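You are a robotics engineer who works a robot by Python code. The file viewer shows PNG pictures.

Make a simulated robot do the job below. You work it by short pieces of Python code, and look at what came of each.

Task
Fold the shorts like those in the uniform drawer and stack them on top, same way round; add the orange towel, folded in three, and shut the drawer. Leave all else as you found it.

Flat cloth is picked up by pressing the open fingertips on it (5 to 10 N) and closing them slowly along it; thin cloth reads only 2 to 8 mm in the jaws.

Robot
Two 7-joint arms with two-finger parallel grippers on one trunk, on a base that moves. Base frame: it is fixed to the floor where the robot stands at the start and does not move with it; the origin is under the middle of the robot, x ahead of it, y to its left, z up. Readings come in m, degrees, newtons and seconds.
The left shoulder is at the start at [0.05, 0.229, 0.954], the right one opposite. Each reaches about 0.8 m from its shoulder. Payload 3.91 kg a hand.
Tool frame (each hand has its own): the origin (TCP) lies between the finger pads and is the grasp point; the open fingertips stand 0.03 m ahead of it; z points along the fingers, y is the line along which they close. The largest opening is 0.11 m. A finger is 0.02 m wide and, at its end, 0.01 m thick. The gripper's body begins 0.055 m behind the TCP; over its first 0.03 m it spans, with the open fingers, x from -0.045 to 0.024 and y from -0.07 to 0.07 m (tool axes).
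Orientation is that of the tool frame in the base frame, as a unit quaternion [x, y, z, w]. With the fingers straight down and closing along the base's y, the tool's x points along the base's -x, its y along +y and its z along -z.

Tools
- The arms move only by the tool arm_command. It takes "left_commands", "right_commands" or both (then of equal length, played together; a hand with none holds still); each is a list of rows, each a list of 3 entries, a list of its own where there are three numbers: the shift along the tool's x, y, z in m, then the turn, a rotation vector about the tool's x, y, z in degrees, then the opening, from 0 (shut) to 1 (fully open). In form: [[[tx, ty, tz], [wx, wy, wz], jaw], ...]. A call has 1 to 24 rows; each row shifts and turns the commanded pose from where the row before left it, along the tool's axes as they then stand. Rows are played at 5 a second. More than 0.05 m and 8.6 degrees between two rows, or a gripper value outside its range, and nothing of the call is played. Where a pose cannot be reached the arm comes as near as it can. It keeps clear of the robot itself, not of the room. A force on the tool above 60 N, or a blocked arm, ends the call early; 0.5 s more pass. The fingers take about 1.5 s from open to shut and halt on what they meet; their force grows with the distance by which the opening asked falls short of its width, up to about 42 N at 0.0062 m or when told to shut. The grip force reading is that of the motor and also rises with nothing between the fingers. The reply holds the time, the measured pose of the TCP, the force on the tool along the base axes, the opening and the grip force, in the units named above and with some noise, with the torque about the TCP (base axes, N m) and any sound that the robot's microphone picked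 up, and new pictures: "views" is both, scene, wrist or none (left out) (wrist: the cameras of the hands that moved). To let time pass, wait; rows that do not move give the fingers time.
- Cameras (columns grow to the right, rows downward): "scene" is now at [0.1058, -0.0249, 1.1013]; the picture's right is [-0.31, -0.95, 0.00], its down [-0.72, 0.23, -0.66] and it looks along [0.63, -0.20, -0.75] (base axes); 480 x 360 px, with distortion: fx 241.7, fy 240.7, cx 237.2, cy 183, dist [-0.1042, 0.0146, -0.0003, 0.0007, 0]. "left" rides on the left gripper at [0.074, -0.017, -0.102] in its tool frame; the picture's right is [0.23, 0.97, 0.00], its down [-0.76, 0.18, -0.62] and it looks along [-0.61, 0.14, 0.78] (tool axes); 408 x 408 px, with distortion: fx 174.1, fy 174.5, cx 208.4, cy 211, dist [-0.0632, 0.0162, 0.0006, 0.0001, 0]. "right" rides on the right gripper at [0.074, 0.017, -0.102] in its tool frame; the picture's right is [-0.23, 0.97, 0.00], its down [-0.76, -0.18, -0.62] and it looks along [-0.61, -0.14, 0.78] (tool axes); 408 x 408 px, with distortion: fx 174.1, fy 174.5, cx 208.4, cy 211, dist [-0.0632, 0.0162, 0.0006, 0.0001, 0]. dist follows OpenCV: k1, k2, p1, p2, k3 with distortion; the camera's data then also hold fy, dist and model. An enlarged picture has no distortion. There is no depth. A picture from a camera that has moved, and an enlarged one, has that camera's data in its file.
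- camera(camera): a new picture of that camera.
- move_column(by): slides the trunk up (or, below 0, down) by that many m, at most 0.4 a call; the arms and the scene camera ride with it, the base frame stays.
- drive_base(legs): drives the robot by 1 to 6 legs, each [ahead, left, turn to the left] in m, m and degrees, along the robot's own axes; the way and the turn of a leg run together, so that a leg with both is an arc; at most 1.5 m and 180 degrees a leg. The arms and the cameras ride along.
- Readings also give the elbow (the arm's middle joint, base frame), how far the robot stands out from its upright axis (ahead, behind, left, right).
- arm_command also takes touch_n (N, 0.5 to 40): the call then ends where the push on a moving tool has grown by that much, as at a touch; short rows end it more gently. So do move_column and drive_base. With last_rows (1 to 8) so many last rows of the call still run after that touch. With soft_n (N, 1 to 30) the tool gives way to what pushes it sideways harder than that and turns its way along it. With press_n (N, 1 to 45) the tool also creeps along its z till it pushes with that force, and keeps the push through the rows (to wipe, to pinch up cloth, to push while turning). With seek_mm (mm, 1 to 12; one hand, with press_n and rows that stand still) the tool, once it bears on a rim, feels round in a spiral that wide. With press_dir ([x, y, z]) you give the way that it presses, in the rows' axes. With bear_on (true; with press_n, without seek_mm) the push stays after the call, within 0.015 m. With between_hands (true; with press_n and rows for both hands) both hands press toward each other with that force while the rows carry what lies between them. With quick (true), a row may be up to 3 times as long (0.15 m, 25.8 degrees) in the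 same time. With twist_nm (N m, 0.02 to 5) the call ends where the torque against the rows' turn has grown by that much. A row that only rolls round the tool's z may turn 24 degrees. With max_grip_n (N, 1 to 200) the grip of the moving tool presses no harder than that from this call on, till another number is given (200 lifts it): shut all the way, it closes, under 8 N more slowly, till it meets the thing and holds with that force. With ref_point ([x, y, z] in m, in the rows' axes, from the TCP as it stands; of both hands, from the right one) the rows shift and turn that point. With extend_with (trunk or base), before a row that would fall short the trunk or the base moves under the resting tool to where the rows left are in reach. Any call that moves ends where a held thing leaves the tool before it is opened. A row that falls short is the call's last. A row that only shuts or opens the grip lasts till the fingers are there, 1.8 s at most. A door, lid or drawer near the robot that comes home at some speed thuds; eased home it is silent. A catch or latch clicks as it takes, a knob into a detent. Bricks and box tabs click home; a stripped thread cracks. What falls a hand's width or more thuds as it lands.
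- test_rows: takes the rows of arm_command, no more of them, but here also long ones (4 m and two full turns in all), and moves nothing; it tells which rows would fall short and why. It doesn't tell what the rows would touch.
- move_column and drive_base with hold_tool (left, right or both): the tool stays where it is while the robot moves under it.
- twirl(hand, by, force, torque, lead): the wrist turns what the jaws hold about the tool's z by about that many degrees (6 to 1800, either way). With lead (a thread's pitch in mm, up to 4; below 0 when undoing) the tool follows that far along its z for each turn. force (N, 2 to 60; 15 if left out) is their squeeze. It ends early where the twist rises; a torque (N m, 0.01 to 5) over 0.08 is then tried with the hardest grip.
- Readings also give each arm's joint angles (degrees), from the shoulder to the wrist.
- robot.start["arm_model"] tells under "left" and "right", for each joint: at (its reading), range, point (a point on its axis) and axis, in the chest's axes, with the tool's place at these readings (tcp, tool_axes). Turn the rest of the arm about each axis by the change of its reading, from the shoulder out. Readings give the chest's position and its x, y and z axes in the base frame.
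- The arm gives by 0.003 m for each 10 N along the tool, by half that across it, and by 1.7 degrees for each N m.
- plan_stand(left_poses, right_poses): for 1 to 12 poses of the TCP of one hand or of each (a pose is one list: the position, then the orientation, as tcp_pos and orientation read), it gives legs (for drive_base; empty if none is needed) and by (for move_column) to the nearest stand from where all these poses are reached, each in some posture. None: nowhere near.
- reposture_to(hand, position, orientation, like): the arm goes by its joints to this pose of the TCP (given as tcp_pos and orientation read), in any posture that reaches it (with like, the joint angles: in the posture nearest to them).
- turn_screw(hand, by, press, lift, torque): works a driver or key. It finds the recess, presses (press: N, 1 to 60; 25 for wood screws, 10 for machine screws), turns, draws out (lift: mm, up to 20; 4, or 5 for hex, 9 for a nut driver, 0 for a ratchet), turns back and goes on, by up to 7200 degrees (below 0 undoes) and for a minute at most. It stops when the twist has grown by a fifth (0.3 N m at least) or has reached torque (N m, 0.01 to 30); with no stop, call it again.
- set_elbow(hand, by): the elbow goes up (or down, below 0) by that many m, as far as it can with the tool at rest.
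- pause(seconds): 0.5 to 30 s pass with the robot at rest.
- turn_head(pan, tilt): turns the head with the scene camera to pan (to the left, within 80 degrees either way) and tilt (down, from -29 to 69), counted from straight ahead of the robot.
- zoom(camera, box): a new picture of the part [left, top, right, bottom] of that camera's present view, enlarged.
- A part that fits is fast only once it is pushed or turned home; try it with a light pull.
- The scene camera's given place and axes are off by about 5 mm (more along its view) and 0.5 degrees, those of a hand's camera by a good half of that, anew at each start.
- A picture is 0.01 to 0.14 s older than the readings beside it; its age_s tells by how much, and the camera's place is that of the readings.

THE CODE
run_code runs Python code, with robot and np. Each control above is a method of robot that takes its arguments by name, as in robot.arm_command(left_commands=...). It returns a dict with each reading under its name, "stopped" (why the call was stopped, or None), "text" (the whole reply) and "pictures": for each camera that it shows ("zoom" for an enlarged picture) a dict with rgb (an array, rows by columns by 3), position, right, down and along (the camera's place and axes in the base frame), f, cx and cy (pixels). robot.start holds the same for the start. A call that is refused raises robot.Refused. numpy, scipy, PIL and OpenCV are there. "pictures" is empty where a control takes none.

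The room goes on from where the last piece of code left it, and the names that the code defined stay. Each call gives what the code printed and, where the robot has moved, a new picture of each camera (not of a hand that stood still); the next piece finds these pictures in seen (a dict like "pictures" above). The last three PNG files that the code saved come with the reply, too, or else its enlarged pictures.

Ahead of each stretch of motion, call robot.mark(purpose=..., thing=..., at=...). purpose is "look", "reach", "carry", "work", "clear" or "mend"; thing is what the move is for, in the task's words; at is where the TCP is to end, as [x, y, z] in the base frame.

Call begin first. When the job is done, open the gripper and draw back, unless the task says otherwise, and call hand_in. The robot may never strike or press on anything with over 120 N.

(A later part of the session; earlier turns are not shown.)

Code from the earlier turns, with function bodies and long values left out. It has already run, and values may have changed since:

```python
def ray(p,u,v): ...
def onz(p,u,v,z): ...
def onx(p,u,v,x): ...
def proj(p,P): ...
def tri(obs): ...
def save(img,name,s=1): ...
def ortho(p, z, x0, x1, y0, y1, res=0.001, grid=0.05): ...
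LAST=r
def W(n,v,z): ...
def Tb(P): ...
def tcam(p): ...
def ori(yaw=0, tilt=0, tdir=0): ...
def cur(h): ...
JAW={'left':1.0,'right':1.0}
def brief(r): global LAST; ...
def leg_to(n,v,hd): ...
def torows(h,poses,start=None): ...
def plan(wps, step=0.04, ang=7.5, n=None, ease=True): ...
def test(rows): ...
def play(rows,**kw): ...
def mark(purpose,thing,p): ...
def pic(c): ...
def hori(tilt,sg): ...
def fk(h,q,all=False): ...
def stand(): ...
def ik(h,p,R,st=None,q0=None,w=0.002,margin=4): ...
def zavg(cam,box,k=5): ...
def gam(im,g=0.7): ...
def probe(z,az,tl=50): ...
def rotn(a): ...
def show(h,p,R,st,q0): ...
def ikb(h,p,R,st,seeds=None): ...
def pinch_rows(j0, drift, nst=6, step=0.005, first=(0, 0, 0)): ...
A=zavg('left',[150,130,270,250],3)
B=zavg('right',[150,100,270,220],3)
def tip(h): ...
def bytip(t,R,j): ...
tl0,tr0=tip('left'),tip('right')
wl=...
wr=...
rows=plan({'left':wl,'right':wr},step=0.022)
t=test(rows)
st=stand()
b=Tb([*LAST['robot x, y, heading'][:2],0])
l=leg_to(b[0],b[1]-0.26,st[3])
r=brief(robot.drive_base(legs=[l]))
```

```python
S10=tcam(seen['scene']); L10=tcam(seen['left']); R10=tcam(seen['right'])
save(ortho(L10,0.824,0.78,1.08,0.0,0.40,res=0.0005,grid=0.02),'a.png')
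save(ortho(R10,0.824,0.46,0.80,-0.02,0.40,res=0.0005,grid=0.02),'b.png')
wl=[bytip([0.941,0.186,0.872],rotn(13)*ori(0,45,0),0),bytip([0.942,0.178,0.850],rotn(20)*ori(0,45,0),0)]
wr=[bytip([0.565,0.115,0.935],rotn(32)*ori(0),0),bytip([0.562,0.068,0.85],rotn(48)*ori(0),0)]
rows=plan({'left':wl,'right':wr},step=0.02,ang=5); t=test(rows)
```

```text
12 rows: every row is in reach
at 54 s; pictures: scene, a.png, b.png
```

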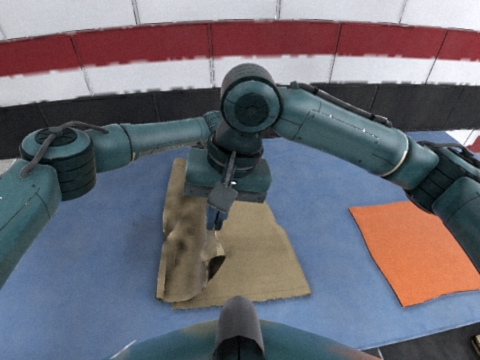

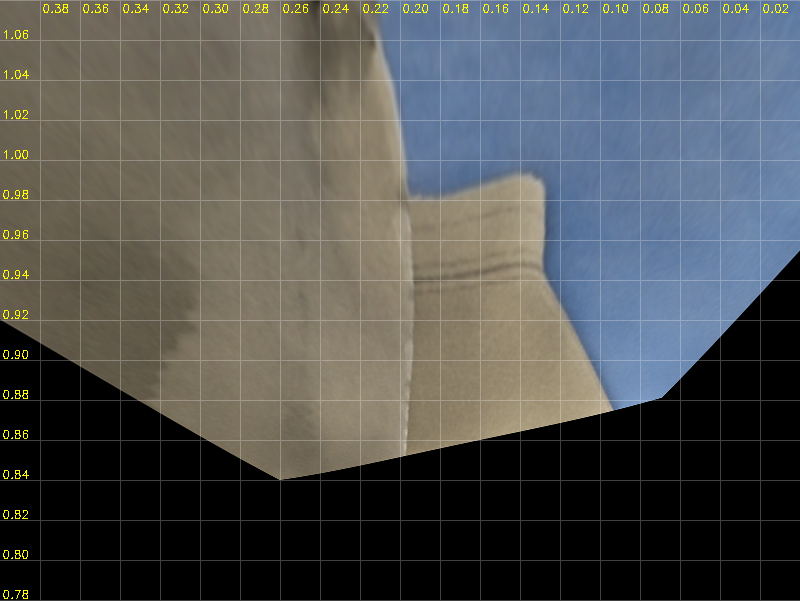

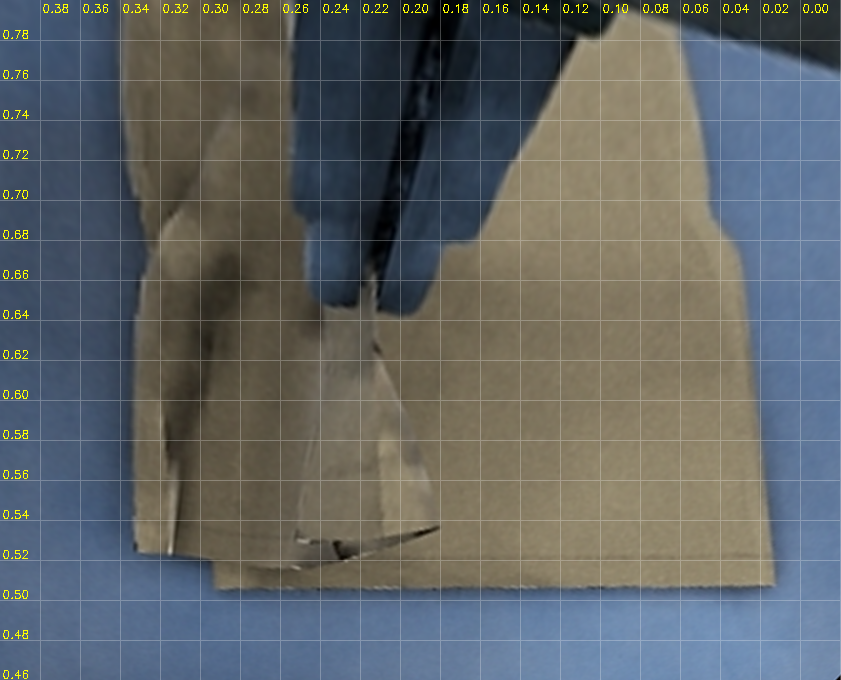

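```python
wl=[bytip([0.941,0.182,0.872],rotn(13)*ori(0,45,0),0),bytip([0.942,0.171,0.850],rotn(20)*ori(0,45,0),0)]
wr=[bytip([0.563,0.112,0.935],rotn(32)*ori(0),0),bytip([0.558,0.064,0.85],rotn(48)*ori(0),0)]
rows=plan({'left':wl,'right':wr},step=0.02,ang=5); t=test(rows)
if 'every row' in t['text']:
    mark('work','shorts, lengthwise fold',wr[-1][0])
    r=play(rows,views='both'); print(tip('left'),tip('right'))
    save(r['pictures']['scene']['rgb'],'a.png',2);save(r['pictures']['left']['rgb'],'b.png',2);save(r['pictures']['right']['rgb'],'c.png',2)
```

```text
12 rows: every row is in reach
t 56.8 stop=None base=[0.162, 0.2299, 7.9] (n,v)=[0.2118 0.185 ] chest z 1.154
 l p=[0.9201 0.1626 0.8698] z=[ 0.71  0.24 -0.66] y=[-0.    0.94  0.34] F=[-3.1 -0.7 -0.4] w=0.0074 g=11.1 q=[79, -10, -112, 29, -130, 59, -119] el=[0.57 0.31 1.09]
 r p=[0.5591 0.0414 0.8699] z=[ 0.01  0.74 -0.67] y=[0.   0.67 0.74] F=[3.8 2.1 0. ] w=0.0022 g=41.9 q=[35, 55, -55, 116, 97, -58, 34] el=[ 0.33 -0.3   1.  ]
left joints allow a turn about the tool's z of: [50.0, -300.0]
right joints allow a turn about the tool's z of: [140.0, -200.0]
[0.9413 0.1699 0.8499] [0.5593 0.0637 0.8499]
at 57 s; pictures: scene, right, left, a.png, b.png, c.png
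```

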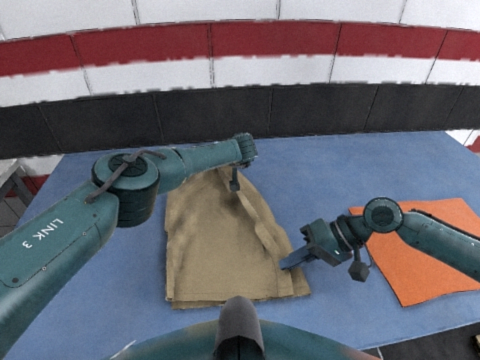

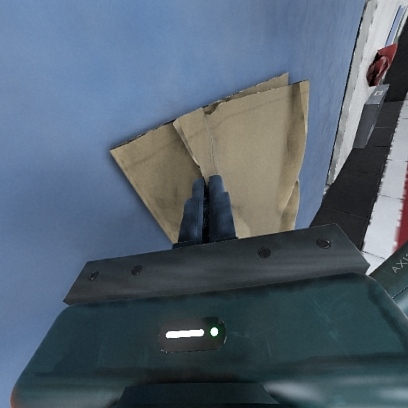

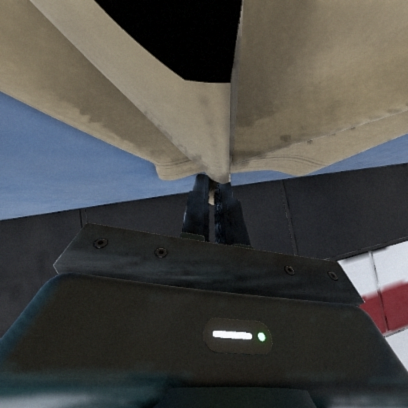

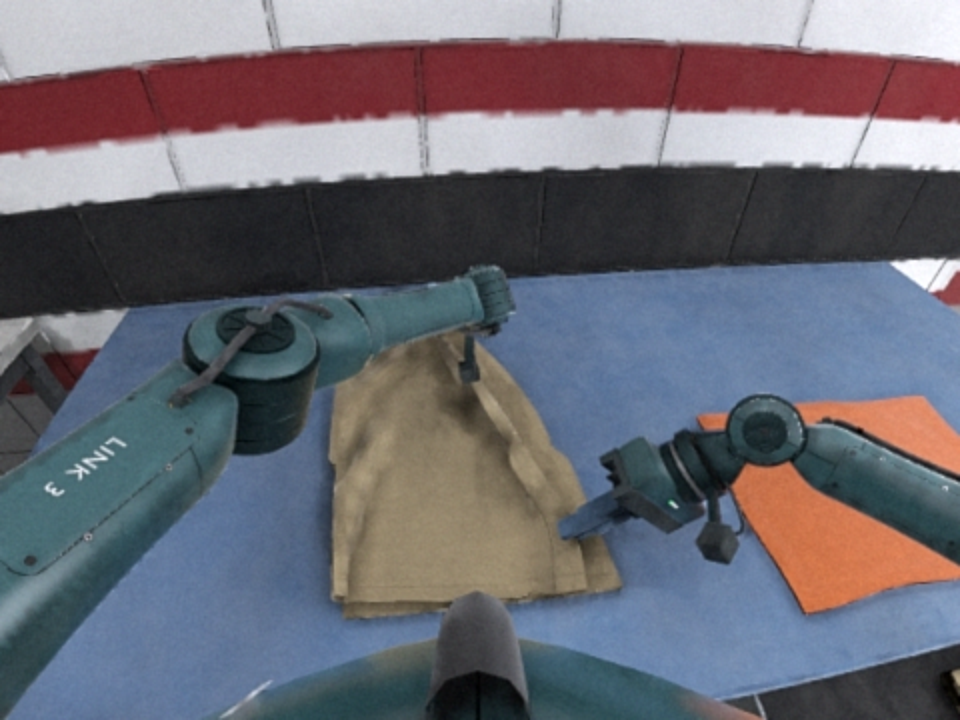

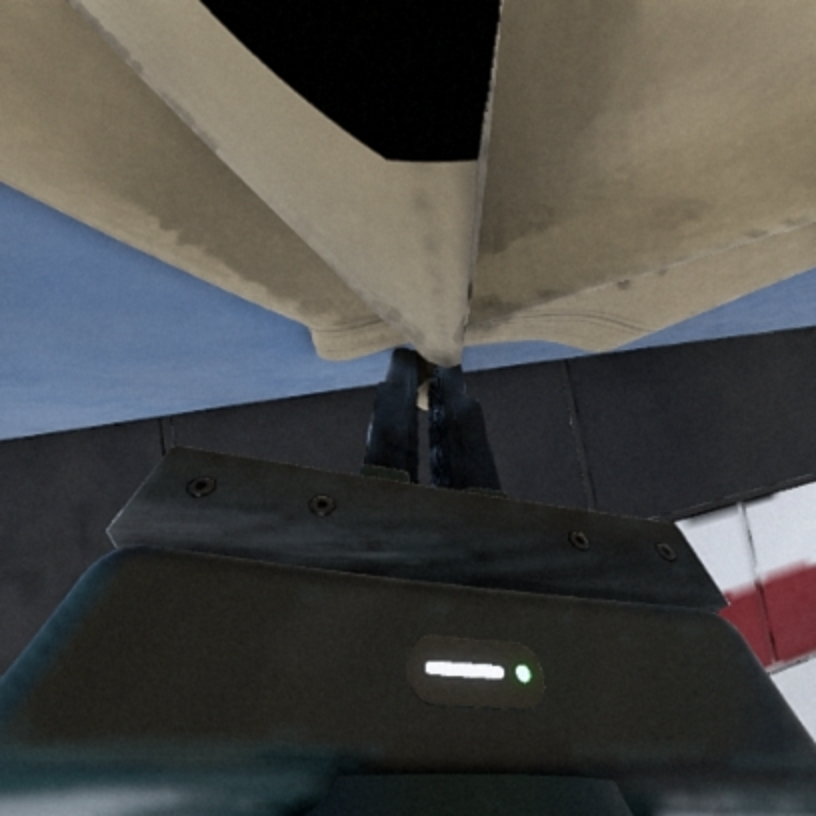

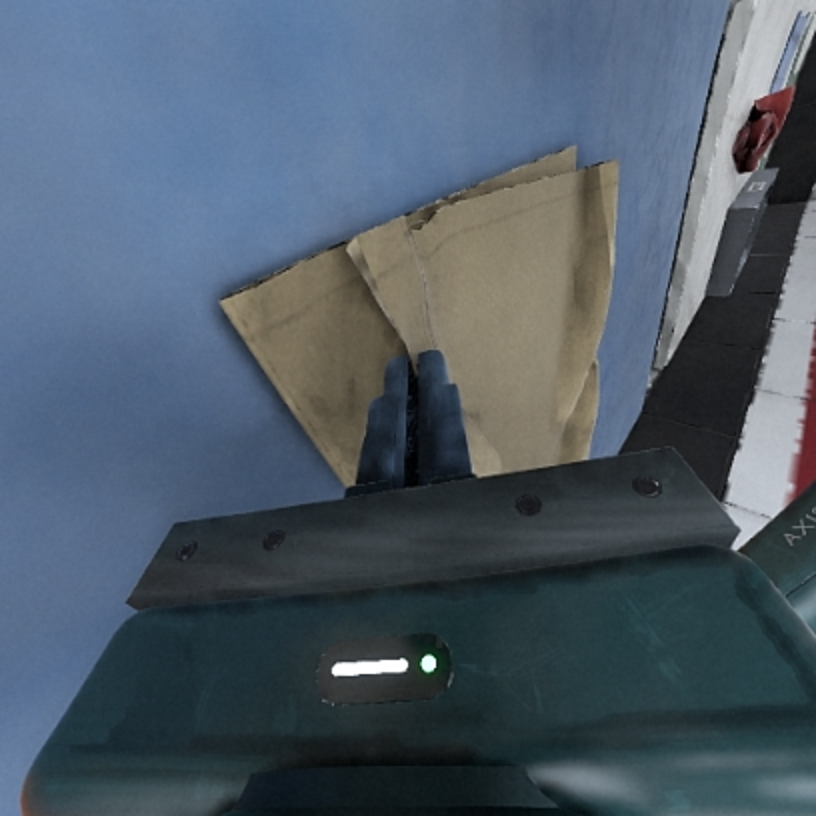

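```python
A=zavg('scene',[140,140,330,320],3)
save(gam(A['rgb']),'a.png',2)
save(ortho(A,0.828,0.46,1.02,-0.04,0.40,res=0.0006,grid=0.02),'b.png')
R11=tcam(r['pictures']['right'])
save(ortho(R11,0.828,0.46,0.80,-0.02,0.40,res=0.0005,grid=0.02),'c.png')
```

```text
at 57 s; pictures: a.png, b.png, c.png
```

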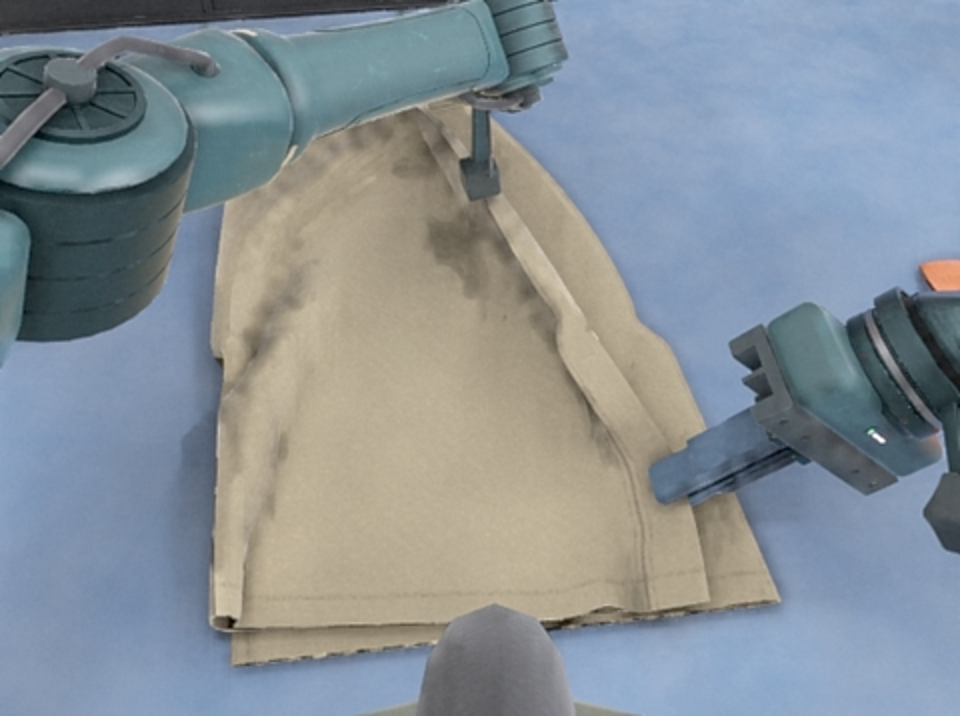

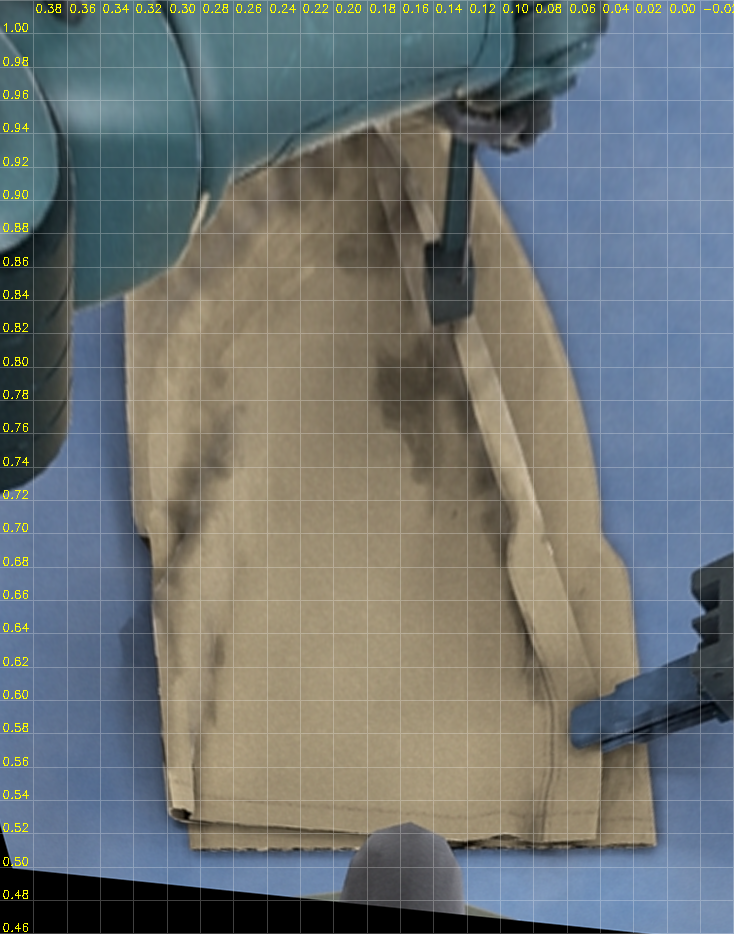

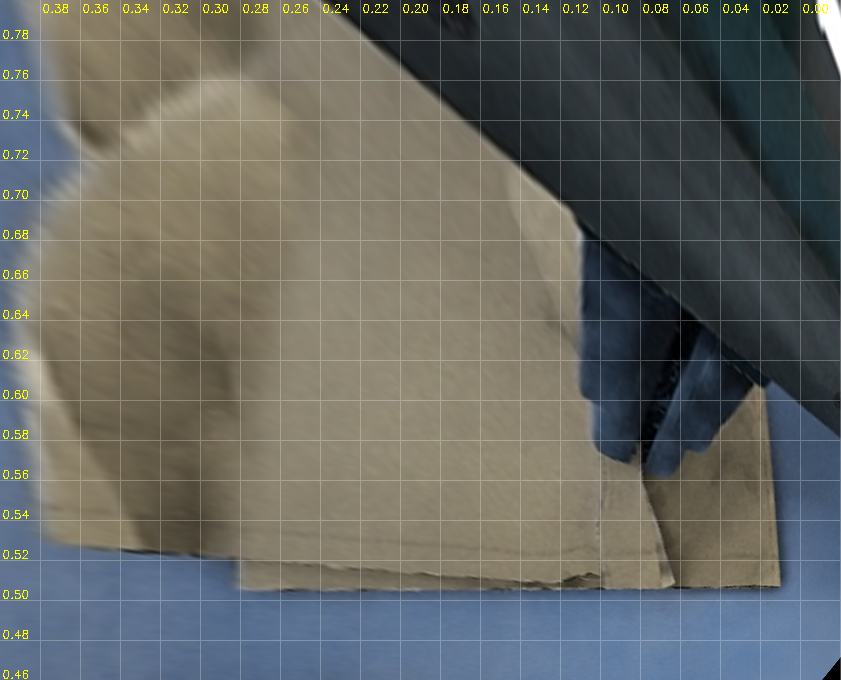

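```python
pl,Rl=cur('left'); pr,Rr=cur('right')
def rel(h,p,R,j,dirs):
    return [(p,R,j*0.5),(p+[0,-0.002,0],R,j)]+[(p+np.array(d),R,j) for d in dirs]
L=rel('left',pl,Rl,0.36,[[-0.002,-0.012,0.006],[-0.006,-0.026,0.016],[-0.016,-0.038,0.036],[-0.04,-0.04,0.062],[-0.07,-0.03,0.085],[-0.085,-0.02,0.095]])
Rg=rel('right',pr,Rr,0.33,[[0,-0.014,0.006],[0,-0.034,0.015],[0,-0.052,0.034],[0.004,-0.062,0.062],[0.012,-0.062,0.088],[0.018,-0.058,0.10]])
rows={'left':torows('left',L),'right':torows('right',Rg)}; t=test(rows)
if 'every row' in t['text']:
    mark('clear','shorts',Rg[-1][0])
    r=play(rows,views='both')
    A=zavg('scene',[140,140,330,320],3)
    save(gam(A['rgb']),'a.png',2)
    save(ortho(A,0.828,0.46,1.02,-0.04,0.40,res=0.0006,grid=0.02),'b.png')
```

```text
8 rows: every row is in reach
t 59.6 stop=None base=[0.162, 0.2299, 7.9] (n,v)=[0.2118 0.185 ] chest z 1.154
 l p=[0.8358 0.1445 0.9655] z=[ 0.71  0.24 -0.66] y=[-0.    0.94  0.34] F=[0.  0.2 0.1] w=0.0394 g=0.0 q=[94, 1, -109, 70, -128, 80, -104] el=[0.59 0.37 1.17]
 r p=[ 0.5768 -0.0156  0.9704] z=[ 0.    0.74 -0.67] y=[0.   0.67 0.74] F=[ 0.6  1.1 -0.1] w=0.0362 g=0.0 q=[45, 62, -47, 115, 112, -70, 34] el=[ 0.33 -0.32  1.05]
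left joints allow a turn about the tool's z of: [70.0, -290.0]
right joints allow a turn about the tool's z of: [140.0, -210.0]
at 60 s; pictures: scene, right, left, a.png, b.png
```

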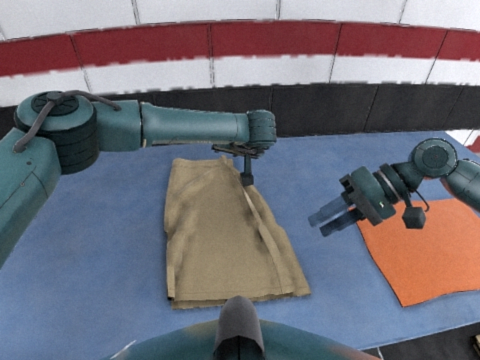

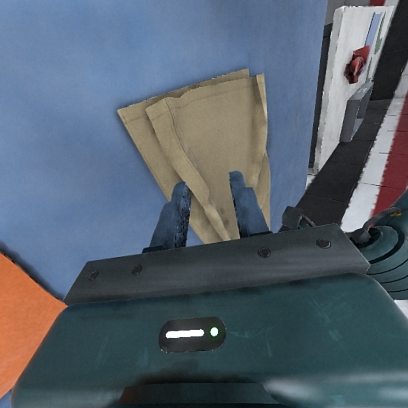

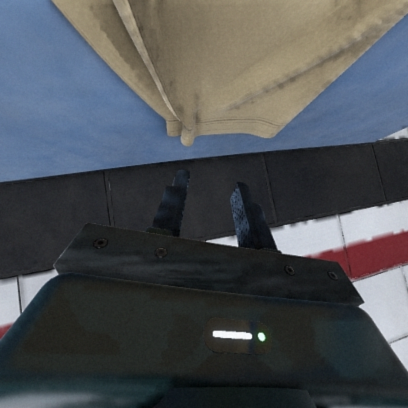

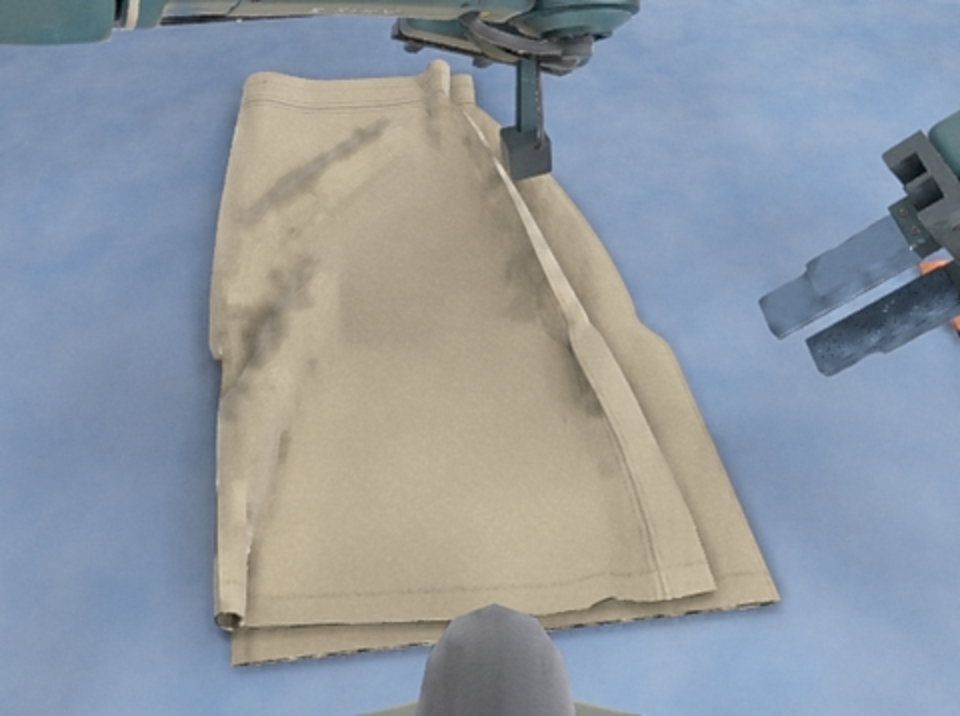

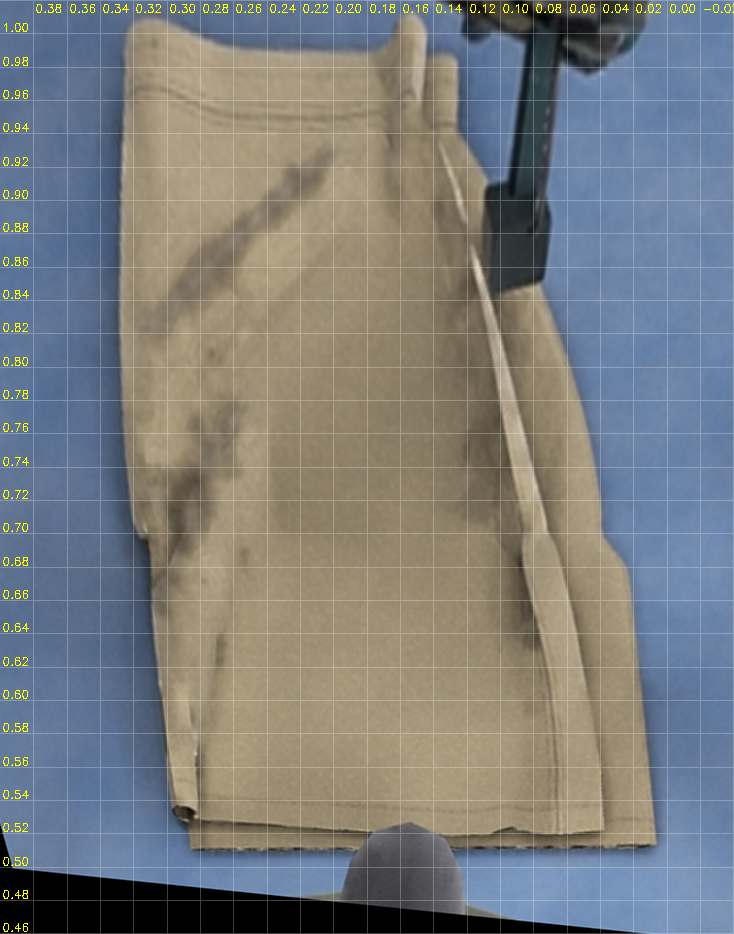

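```python
S12=A; R12=tcam(r['pictures']['right']); L12=tcam(r['pictures']['left'])
B=zavg('right',[105,55,295,245],3); C=zavg('left',[60,0,300,180],3)
save(gam(B['rgb']),'a.png',2.4); save(gam(C['rgb']),'b.png',2.4)
D=zavg('scene',[160,270,320,320],3); save(gam(D['rgb']),'c.png',2.2)
```

```text
at 60 s; pictures: a.png, b.png, c.png
```

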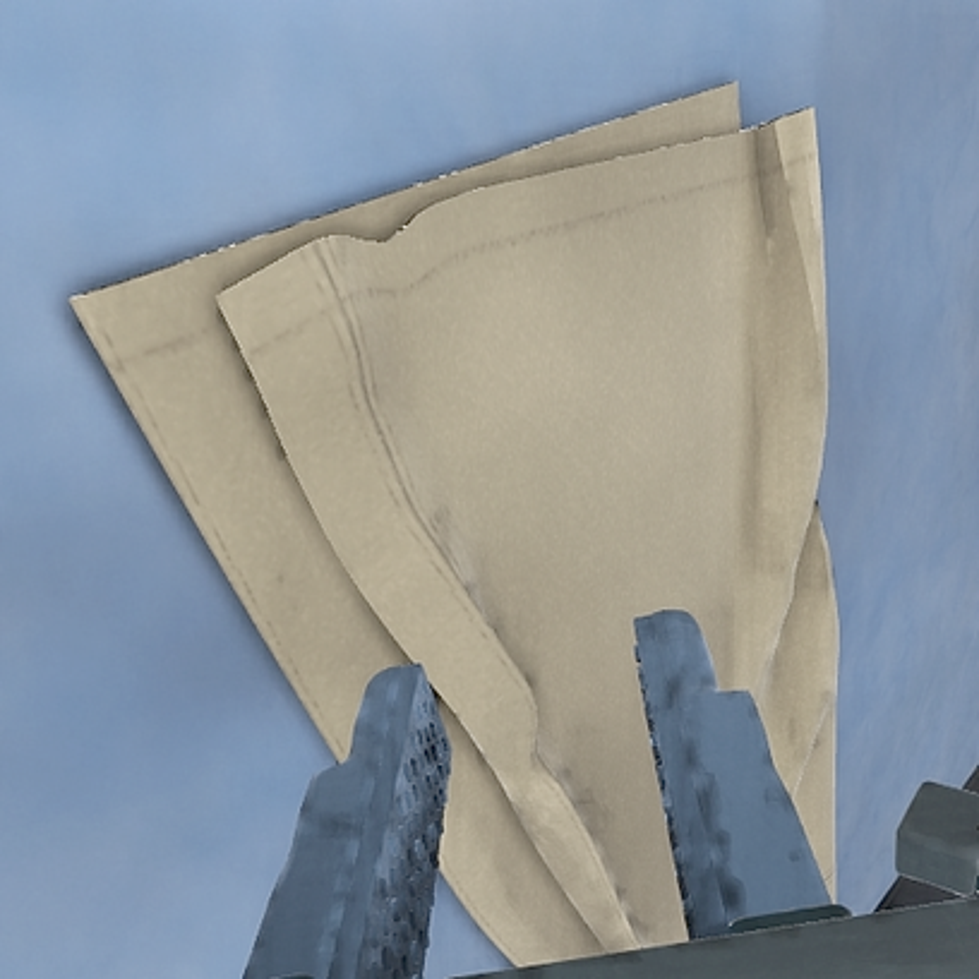

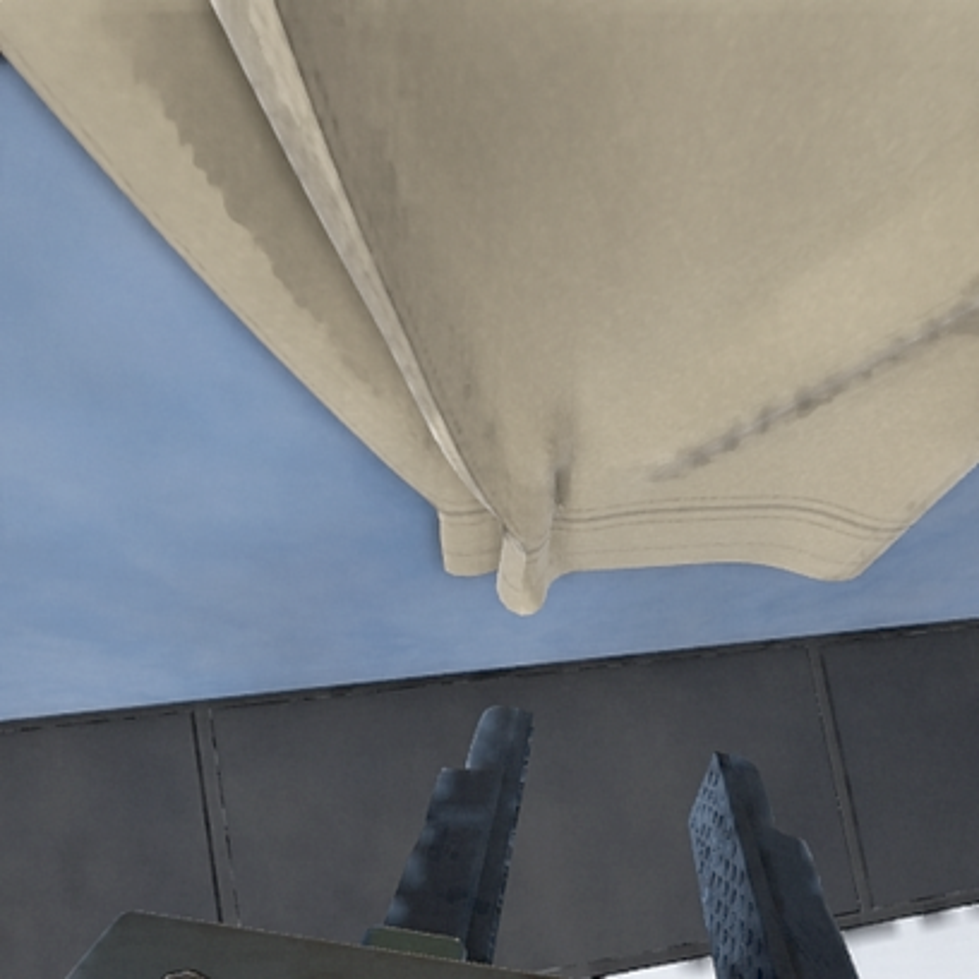

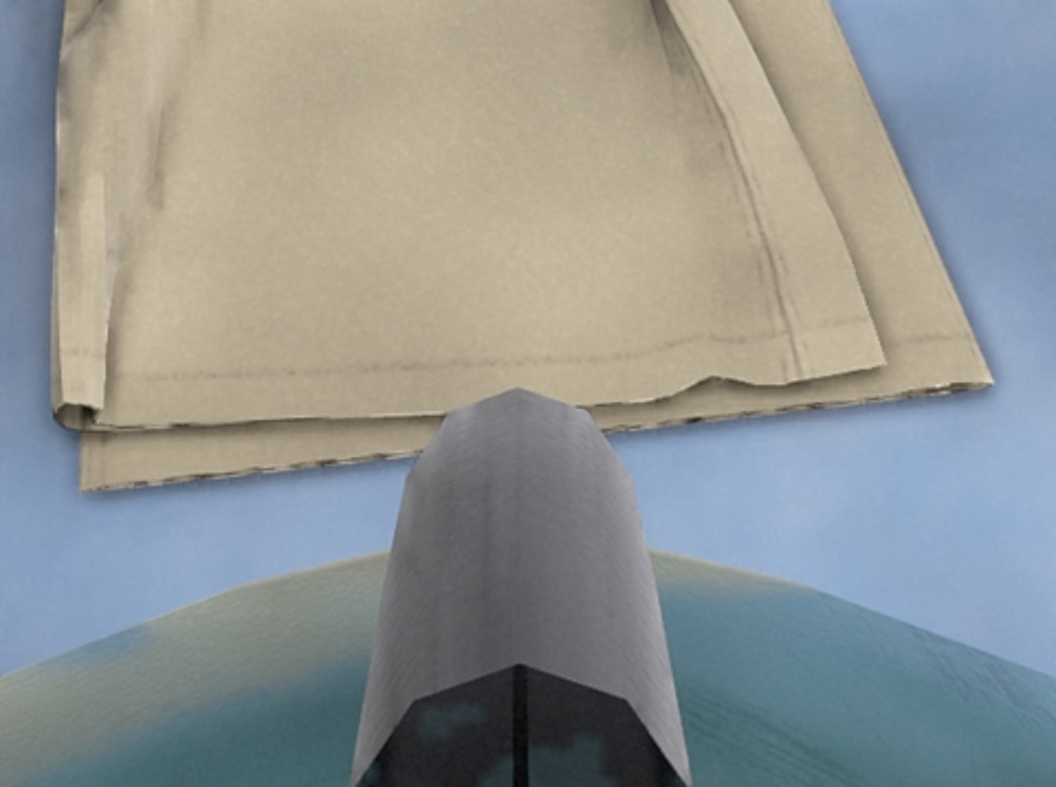

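```python
def T2(*obs):
    X,e=tri([(p,u/s,v/s) for p,s,u,v in obs]); return X.round(4),np.round(e,4)
print('lower hem outer',T2((S12,2,779,601),(B,2.4,70,297)))
print('lower hem inner',T2((S12,2,232,665),(B,2.4,738,82)))
print('top hem edge',T2((S12,2,715,588),(B,2.4,217,296)))
print('top hem seam',T2((S12,2,668,598),(B,2.4,320,240)))
print('top hem inner curl',T2((S12,2,218,615),(B,2.4,814,108)))
print('kink',T2((S12,2,571,335),(B,2.4,538,725)))
print('kink2',T2((S12,2,577,312),(B,2.4,545,768)))
print('crotch',T2((S12,2,220,360),(B,2.4,817,502)))
print('waist ridge',T2((S12,2,440,61),(C,2.4,522,613)))
print('waist lower',T2((S12,2,472,76),(C,2.4,445,574)))
print('waist fold',T2((S12,2,250,74),(C,2.4,852,578)))
print('ridge end',T2((S12,2,467,112),(C,2.4,492,510)))
def curve_tri(p1,s1,pts1,p2,s2,pts2):
    P2=np.array(pts2,float); tt=np.linspace(0,len(P2)-1,120); Q=np.stack([np.interp(tt,np.arange(len(P2)),P2[:,k]) for k in (0,1)],1)
    for u,v in pts1:
        c=[tri([(p1,u/s1,v/s1),(p2,a/s2,b/s2)]) for a,b in Q]; k=int(np.argmin([x[1][0] for x in c])); print('  ',c[k][0].round(4),round(c[k][1][0],4),k)
print('seam');curve_tri(S12,2,[(655,550),(640,490),(620,440),(597,390),(575,352)],B,2.4,[(320,240),(345,310),(372,400),(415,505),(470,590),(528,680),(538,725)])
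print('edge');curve_tri(S12,2,[(700,535),(675,470),(640,410),(605,345)],B,2.4,[(217,296),(250,370),(290,470),(350,575),(420,670),(490,760),(515,805),(560,890),(600,950)])
```

```text
lower hem outer (array([0.509 , 0.0082, 0.8329]), array([0.0018, 0.0018]))
lower hem inner (array([0.5081, 0.2843, 0.8292]), array([0.0017, 0.0017]))
top hem edge (array([0.5173, 0.0399, 0.8362]), array([0.0019, 0.0019]))
top hem seam (array([0.5124, 0.0673, 0.8444]), array([0.0011, 0.0011]))
top hem inner curl (array([0.5212, 0.2872, 0.8578]), array([0.0012, 0.0012]))
kink (array([0.6726, 0.0898, 0.8492]), array([0.0029, 0.0029]))
kink2 (array([0.687 , 0.0839, 0.8534]), array([0.0028, 0.0028]))
crotch (array([0.6791, 0.3068, 0.8451]), array([0.0028, 0.0028]))
waist ridge (array([0.9646, 0.1533, 0.8588]), array([0.0002, 0.0002]))
waist lower (array([0.9684, 0.1261, 0.8382]), array([0.0004, 0.0004]))
waist fold (array([0.9874, 0.3156, 0.844 ]), array([0.0025, 0.0025]))
ridge end (array([0.87  , 0.1383, 0.8769]), array([0.0008, 0.0008]))
seam
   [0.5389 0.068  0.8429] 0.0001 31
   [0.5715 0.0686 0.8447] 0.0002 55
   [0.6004 0.074  0.8486] 0.0003 74
   [0.632  0.0816 0.8528] 0.0001 92
   [0.6633 0.089  0.8489] 0.0 113
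edge
   [0.5475 0.0402 0.8355] 0.0002 24
   [0.5861 0.0443 0.8365] 0.0001 43
   [0.6256 0.0554 0.8369] 0.0006 58
   [0.6719 0.0679 0.8418] 0.0 74
at 60 s; pictures: none, as the robot has not moved
```

```python
Rl=ori(0,25,0); Rr=ori(0)
tl=np.array([0.835,0.131,0.835]); tr=np.array([0.578,0.070,0.829])
wl=[bytip(tl+[0,0,0.065],Rl,0.55),bytip(tl,Rl,0.55)]
wr=[bytip(tr+[0,-0.002,0.065],Rr,0.6),bytip(tr,Rr,0.6)]
rows=plan({'left':wl,'right':wr},step=0.025,ang=7.5); t=test(rows)
t2=test({'left':torows('left',wl+[bytip([0.835,0.105,0.84],rotn(18)*ori(0,32,0),0),bytip([0.835,0.06,0.84],rotn(18)*ori(0,38,0),0.3)]),'right':torows('right',wr+[bytip([0.578,0.044,0.842],rotn(55)*Rr,0),bytip([0.578,0.0,0.86],rotn(55)*Rr,0.3)])})
if 'every row' in t['text']:
    mark('mend','shorts, upper side seam',wr[-1][0])
    r=play(rows,views='both')
    save(r['pictures']['left']['rgb'],'a.png',2);save(r['pictures']['right']['rgb'],'b.png',2)
```

```text
10 rows: every row is in reach
4 rows: every row is in reach
t 61.9 stop=None base=[0.162, 0.2299, 7.9] (n,v)=[0.2118 0.185 ] chest z 1.155
 l p=[0.8222 0.1305 0.861 ] z=[ 0.42  0.   -0.91] y=[0.   1.   0.01] F=[-0.1  0.  -0.2] w=0.0605 g=0.0 q=[82, 4, -101, 60, -116, 66, -109] el=[0.59 0.38 1.11]
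 r p=[0.5782 0.0693 0.8584] z=[ 0.01  0.   -1.  ] y=[-0.  1.  0.] F=[-0.3  0.5  0.1] w=0.0662 g=0.0 q=[62, 31, -79, 113, 66, -95, 72] el=[ 0.47 -0.21  1.03]
left joints allow a turn about the tool's z of: [60.0, -300.0]
right joints allow a turn about the tool's z of: [110.0, -250.0]
at 62 s; pictures: scene, right, left, a.png, b.png
```

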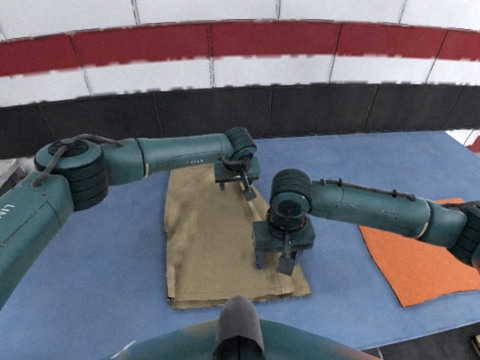

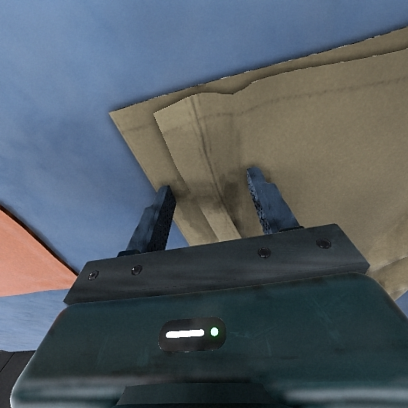

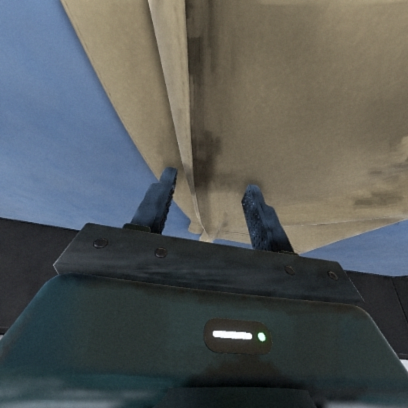

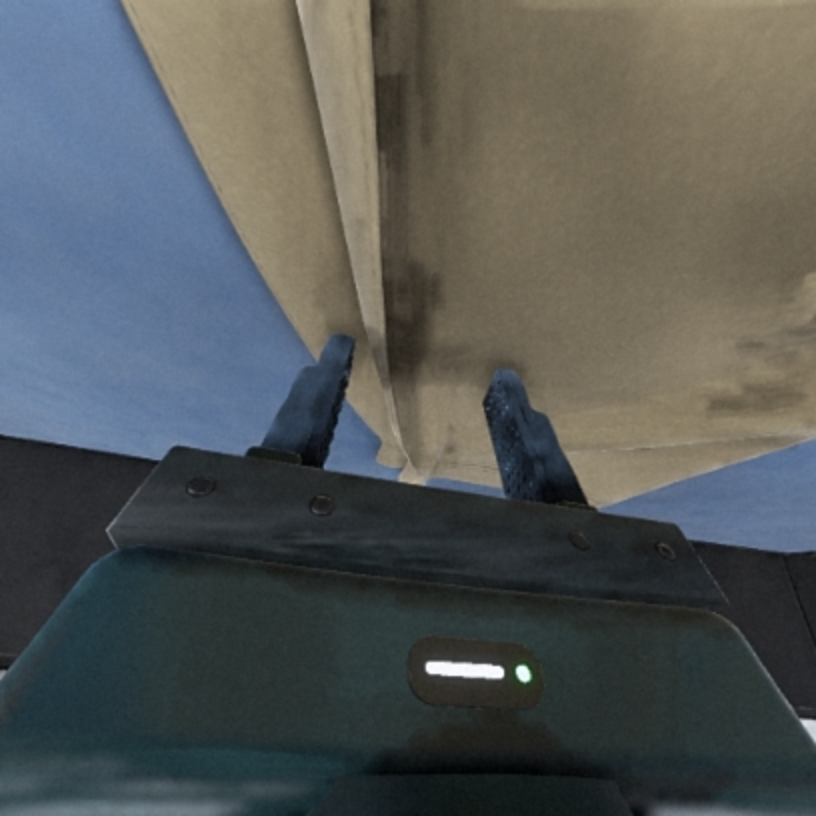

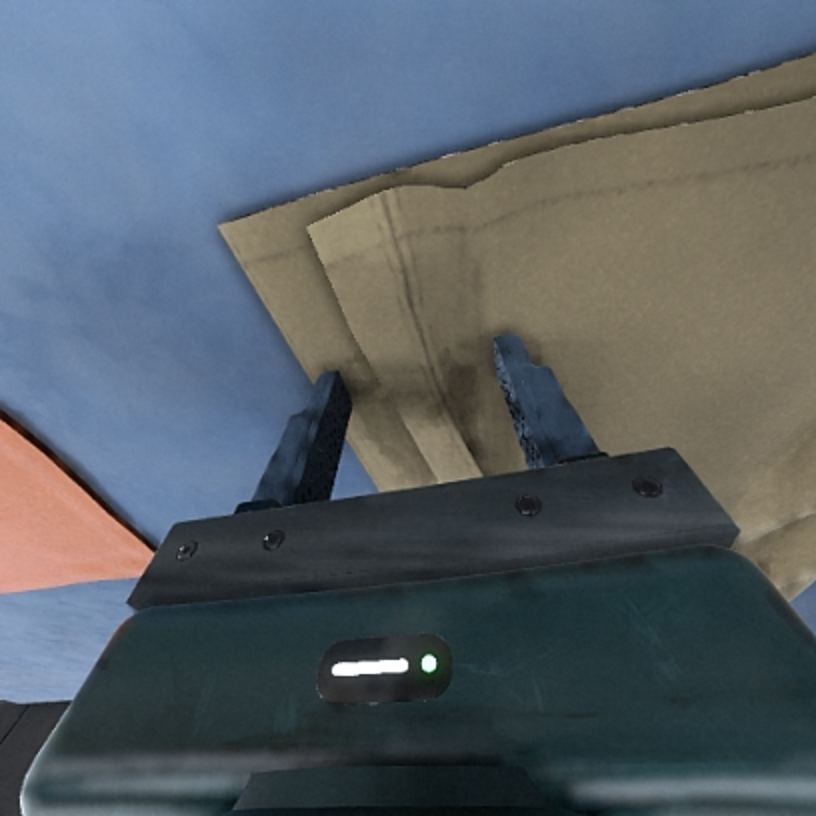

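```python
def close_rows(j0,dy,n,dz=0.0):
    rows=[[[0,0,dz],[0,0,0],j0]]
    for i in range(1,n+1):
        w=j0*0.11+(0.013-j0*0.11)*i/n
        rows.append([[0,dy/(n+1),0],[0,0,0],w/0.11])
    rows.append([[0,dy/(n+1),0],[0,0,0],0.0]); rows+=[[[0,0,0],[0,0,0],0.0]]*2
    return rows
r=play({'left':close_rows(0.55,-0.018,7,0.003),'right':close_rows(0.6,-0.025,7,0.002)},views='both')
print(tip('left'),tip('right'))
save(r['pictures']['left']['rgb'],'a.png',2);save(r['pictures']['right']['rgb'],'b.png',2)
```

```text
t 64.2 stop=None base=[0.162, 0.2299, 7.9] (n,v)=[0.2118 0.185 ] chest z 1.155
 l p=[0.8232 0.1134 0.8593] z=[ 0.42  0.   -0.91] y=[0.   1.   0.01] F=[-0.1 -0.1 -0.1] w=0.0022 g=41.4 q=[81, 0, -101, 55, -115, 66, -110] el=[0.59 0.36 1.1 ]
 r p=[0.5778 0.045  0.8568] z=[ 0.01  0.01 -1.  ] y=[-0.    1.    0.01] F=[0.6 1.2 1.1] w=0.0029 g=5.9 q=[62, 35, -78, 114, 66, -94, 70] el=[ 0.46 -0.23  1.03]
left joints allow a turn about the tool's z of: [60.0, -300.0]
right joints allow a turn about the tool's z of: [110.0, -240.0]
[0.8358 0.1135 0.8321] [0.5781 0.0452 0.8268]
at 64 s; pictures: scene, right, left, a.png, b.png
```

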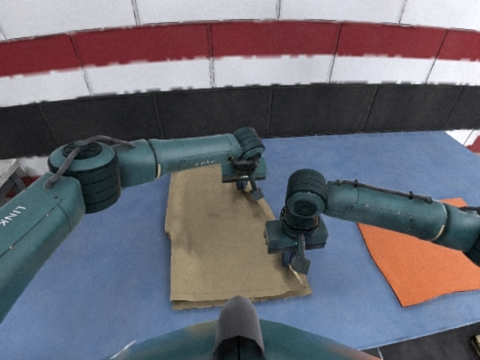

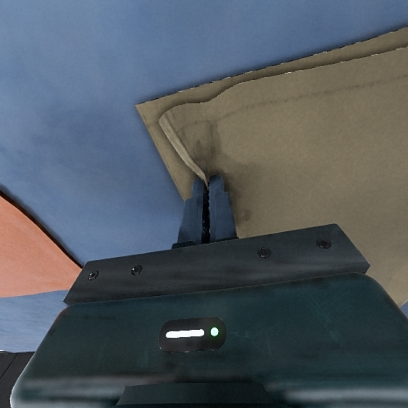

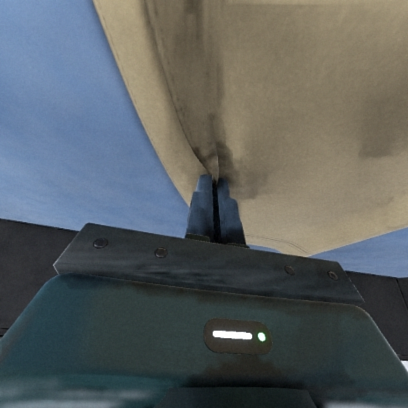

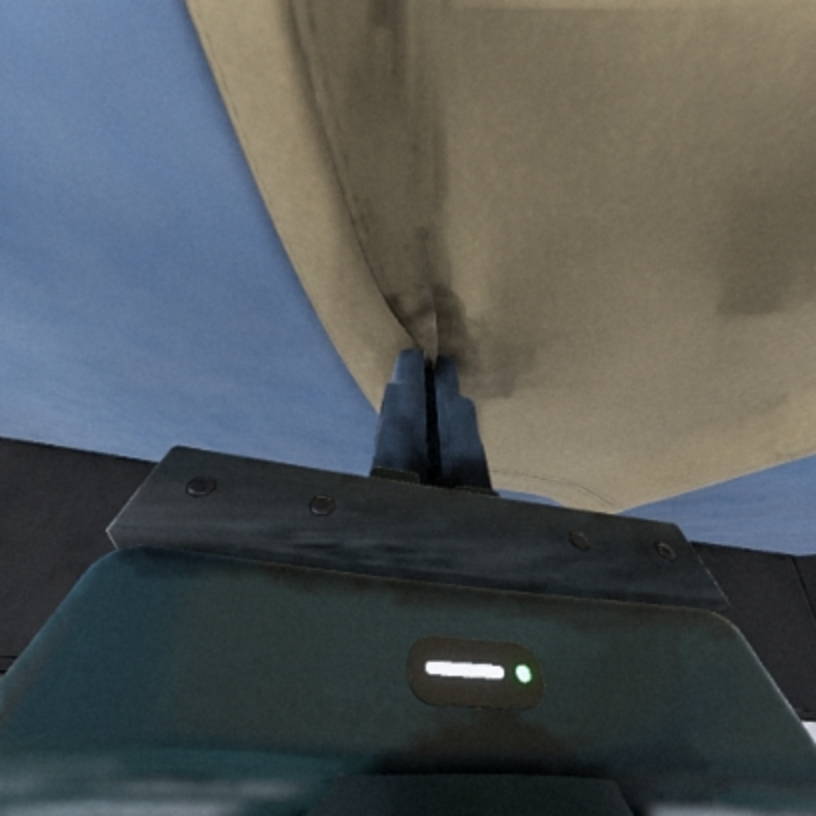

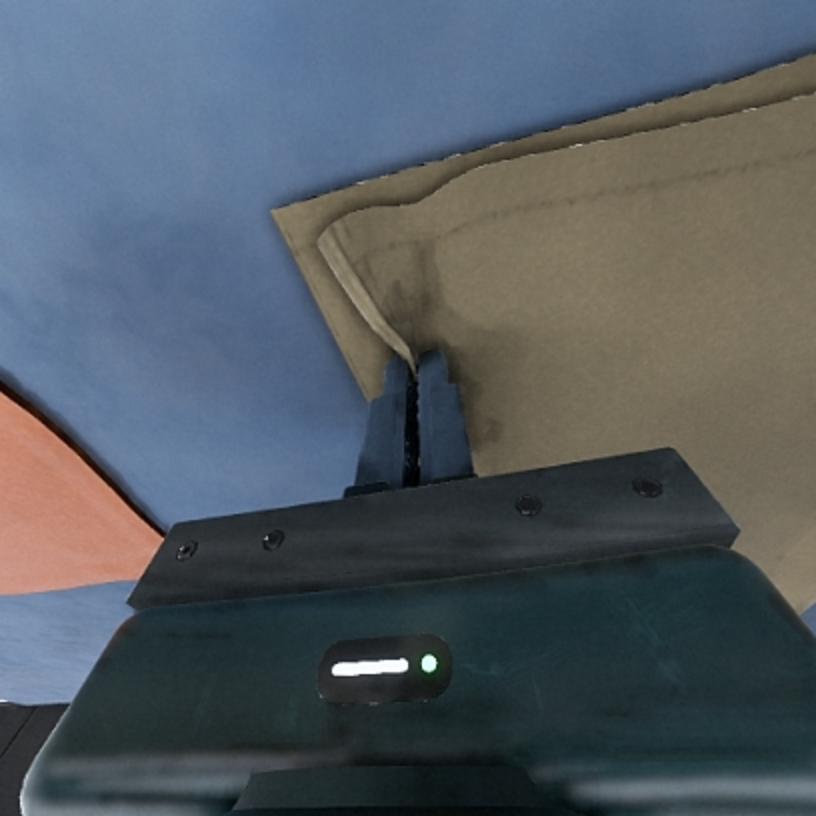

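```python
wl=[bytip([0.835,0.108,0.840],rotn(10)*ori(0,28,0),0),bytip([0.835,0.096,0.840],rotn(22)*ori(0,32,0),0)]
wr=[bytip([0.577,0.042,0.838],rotn(25)*ori(0),0),bytip([0.575,0.036,0.842],rotn(52)*ori(0),0)]
rows=plan({'left':wl,'right':wr},step=0.025,ang=7.5); t=test(rows)
if 'every row' in t['text']:
    mark('mend','shorts, upper side seam',wr[-1][0])
    r=play(rows,views='both')
    A=zavg('scene',[140,140,330,320],3)
    save(ortho(A,0.83,0.46,1.02,-0.04,0.40,res=0.0006,grid=0.02),'c.png')
    save(r['pictures']['left']['rgb'],'a.png',2);save(r['pictures']['right']['rgb'],'b.png',2)
```

```text
8 rows: every row is in reach
t 66.3 stop=None base=[0.162, 0.2299, 7.9] (n,v)=[0.2118 0.185 ] chest z 1.154
 l p=[0.819  0.0862 0.8636] z=[ 0.53  0.32 -0.79] y=[-0.    0.93  0.37] F=[-0.6  0.4 -0.1] w=0.0022 g=42.1 q=[80, -19, -110, 34, -120, 77, -116] el=[0.55 0.26 1.1 ]
 r p=[0.5761 0.0119 0.8599] z=[-0.    0.79 -0.62] y=[0.   0.62 0.79] F=[ 1.2  1.1 -0.5] w=0.0029 g=5.9 q=[38, 58, -58, 108, 109, -57, 21] el=[ 0.33 -0.31  1.02]
left joints allow a turn about the tool's z of: [50.0, -300.0]
right joints allow a turn about the tool's z of: [160.0, -190.0]
at 66 s; pictures: scene, right, left, c.png, a.png, b.png
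```

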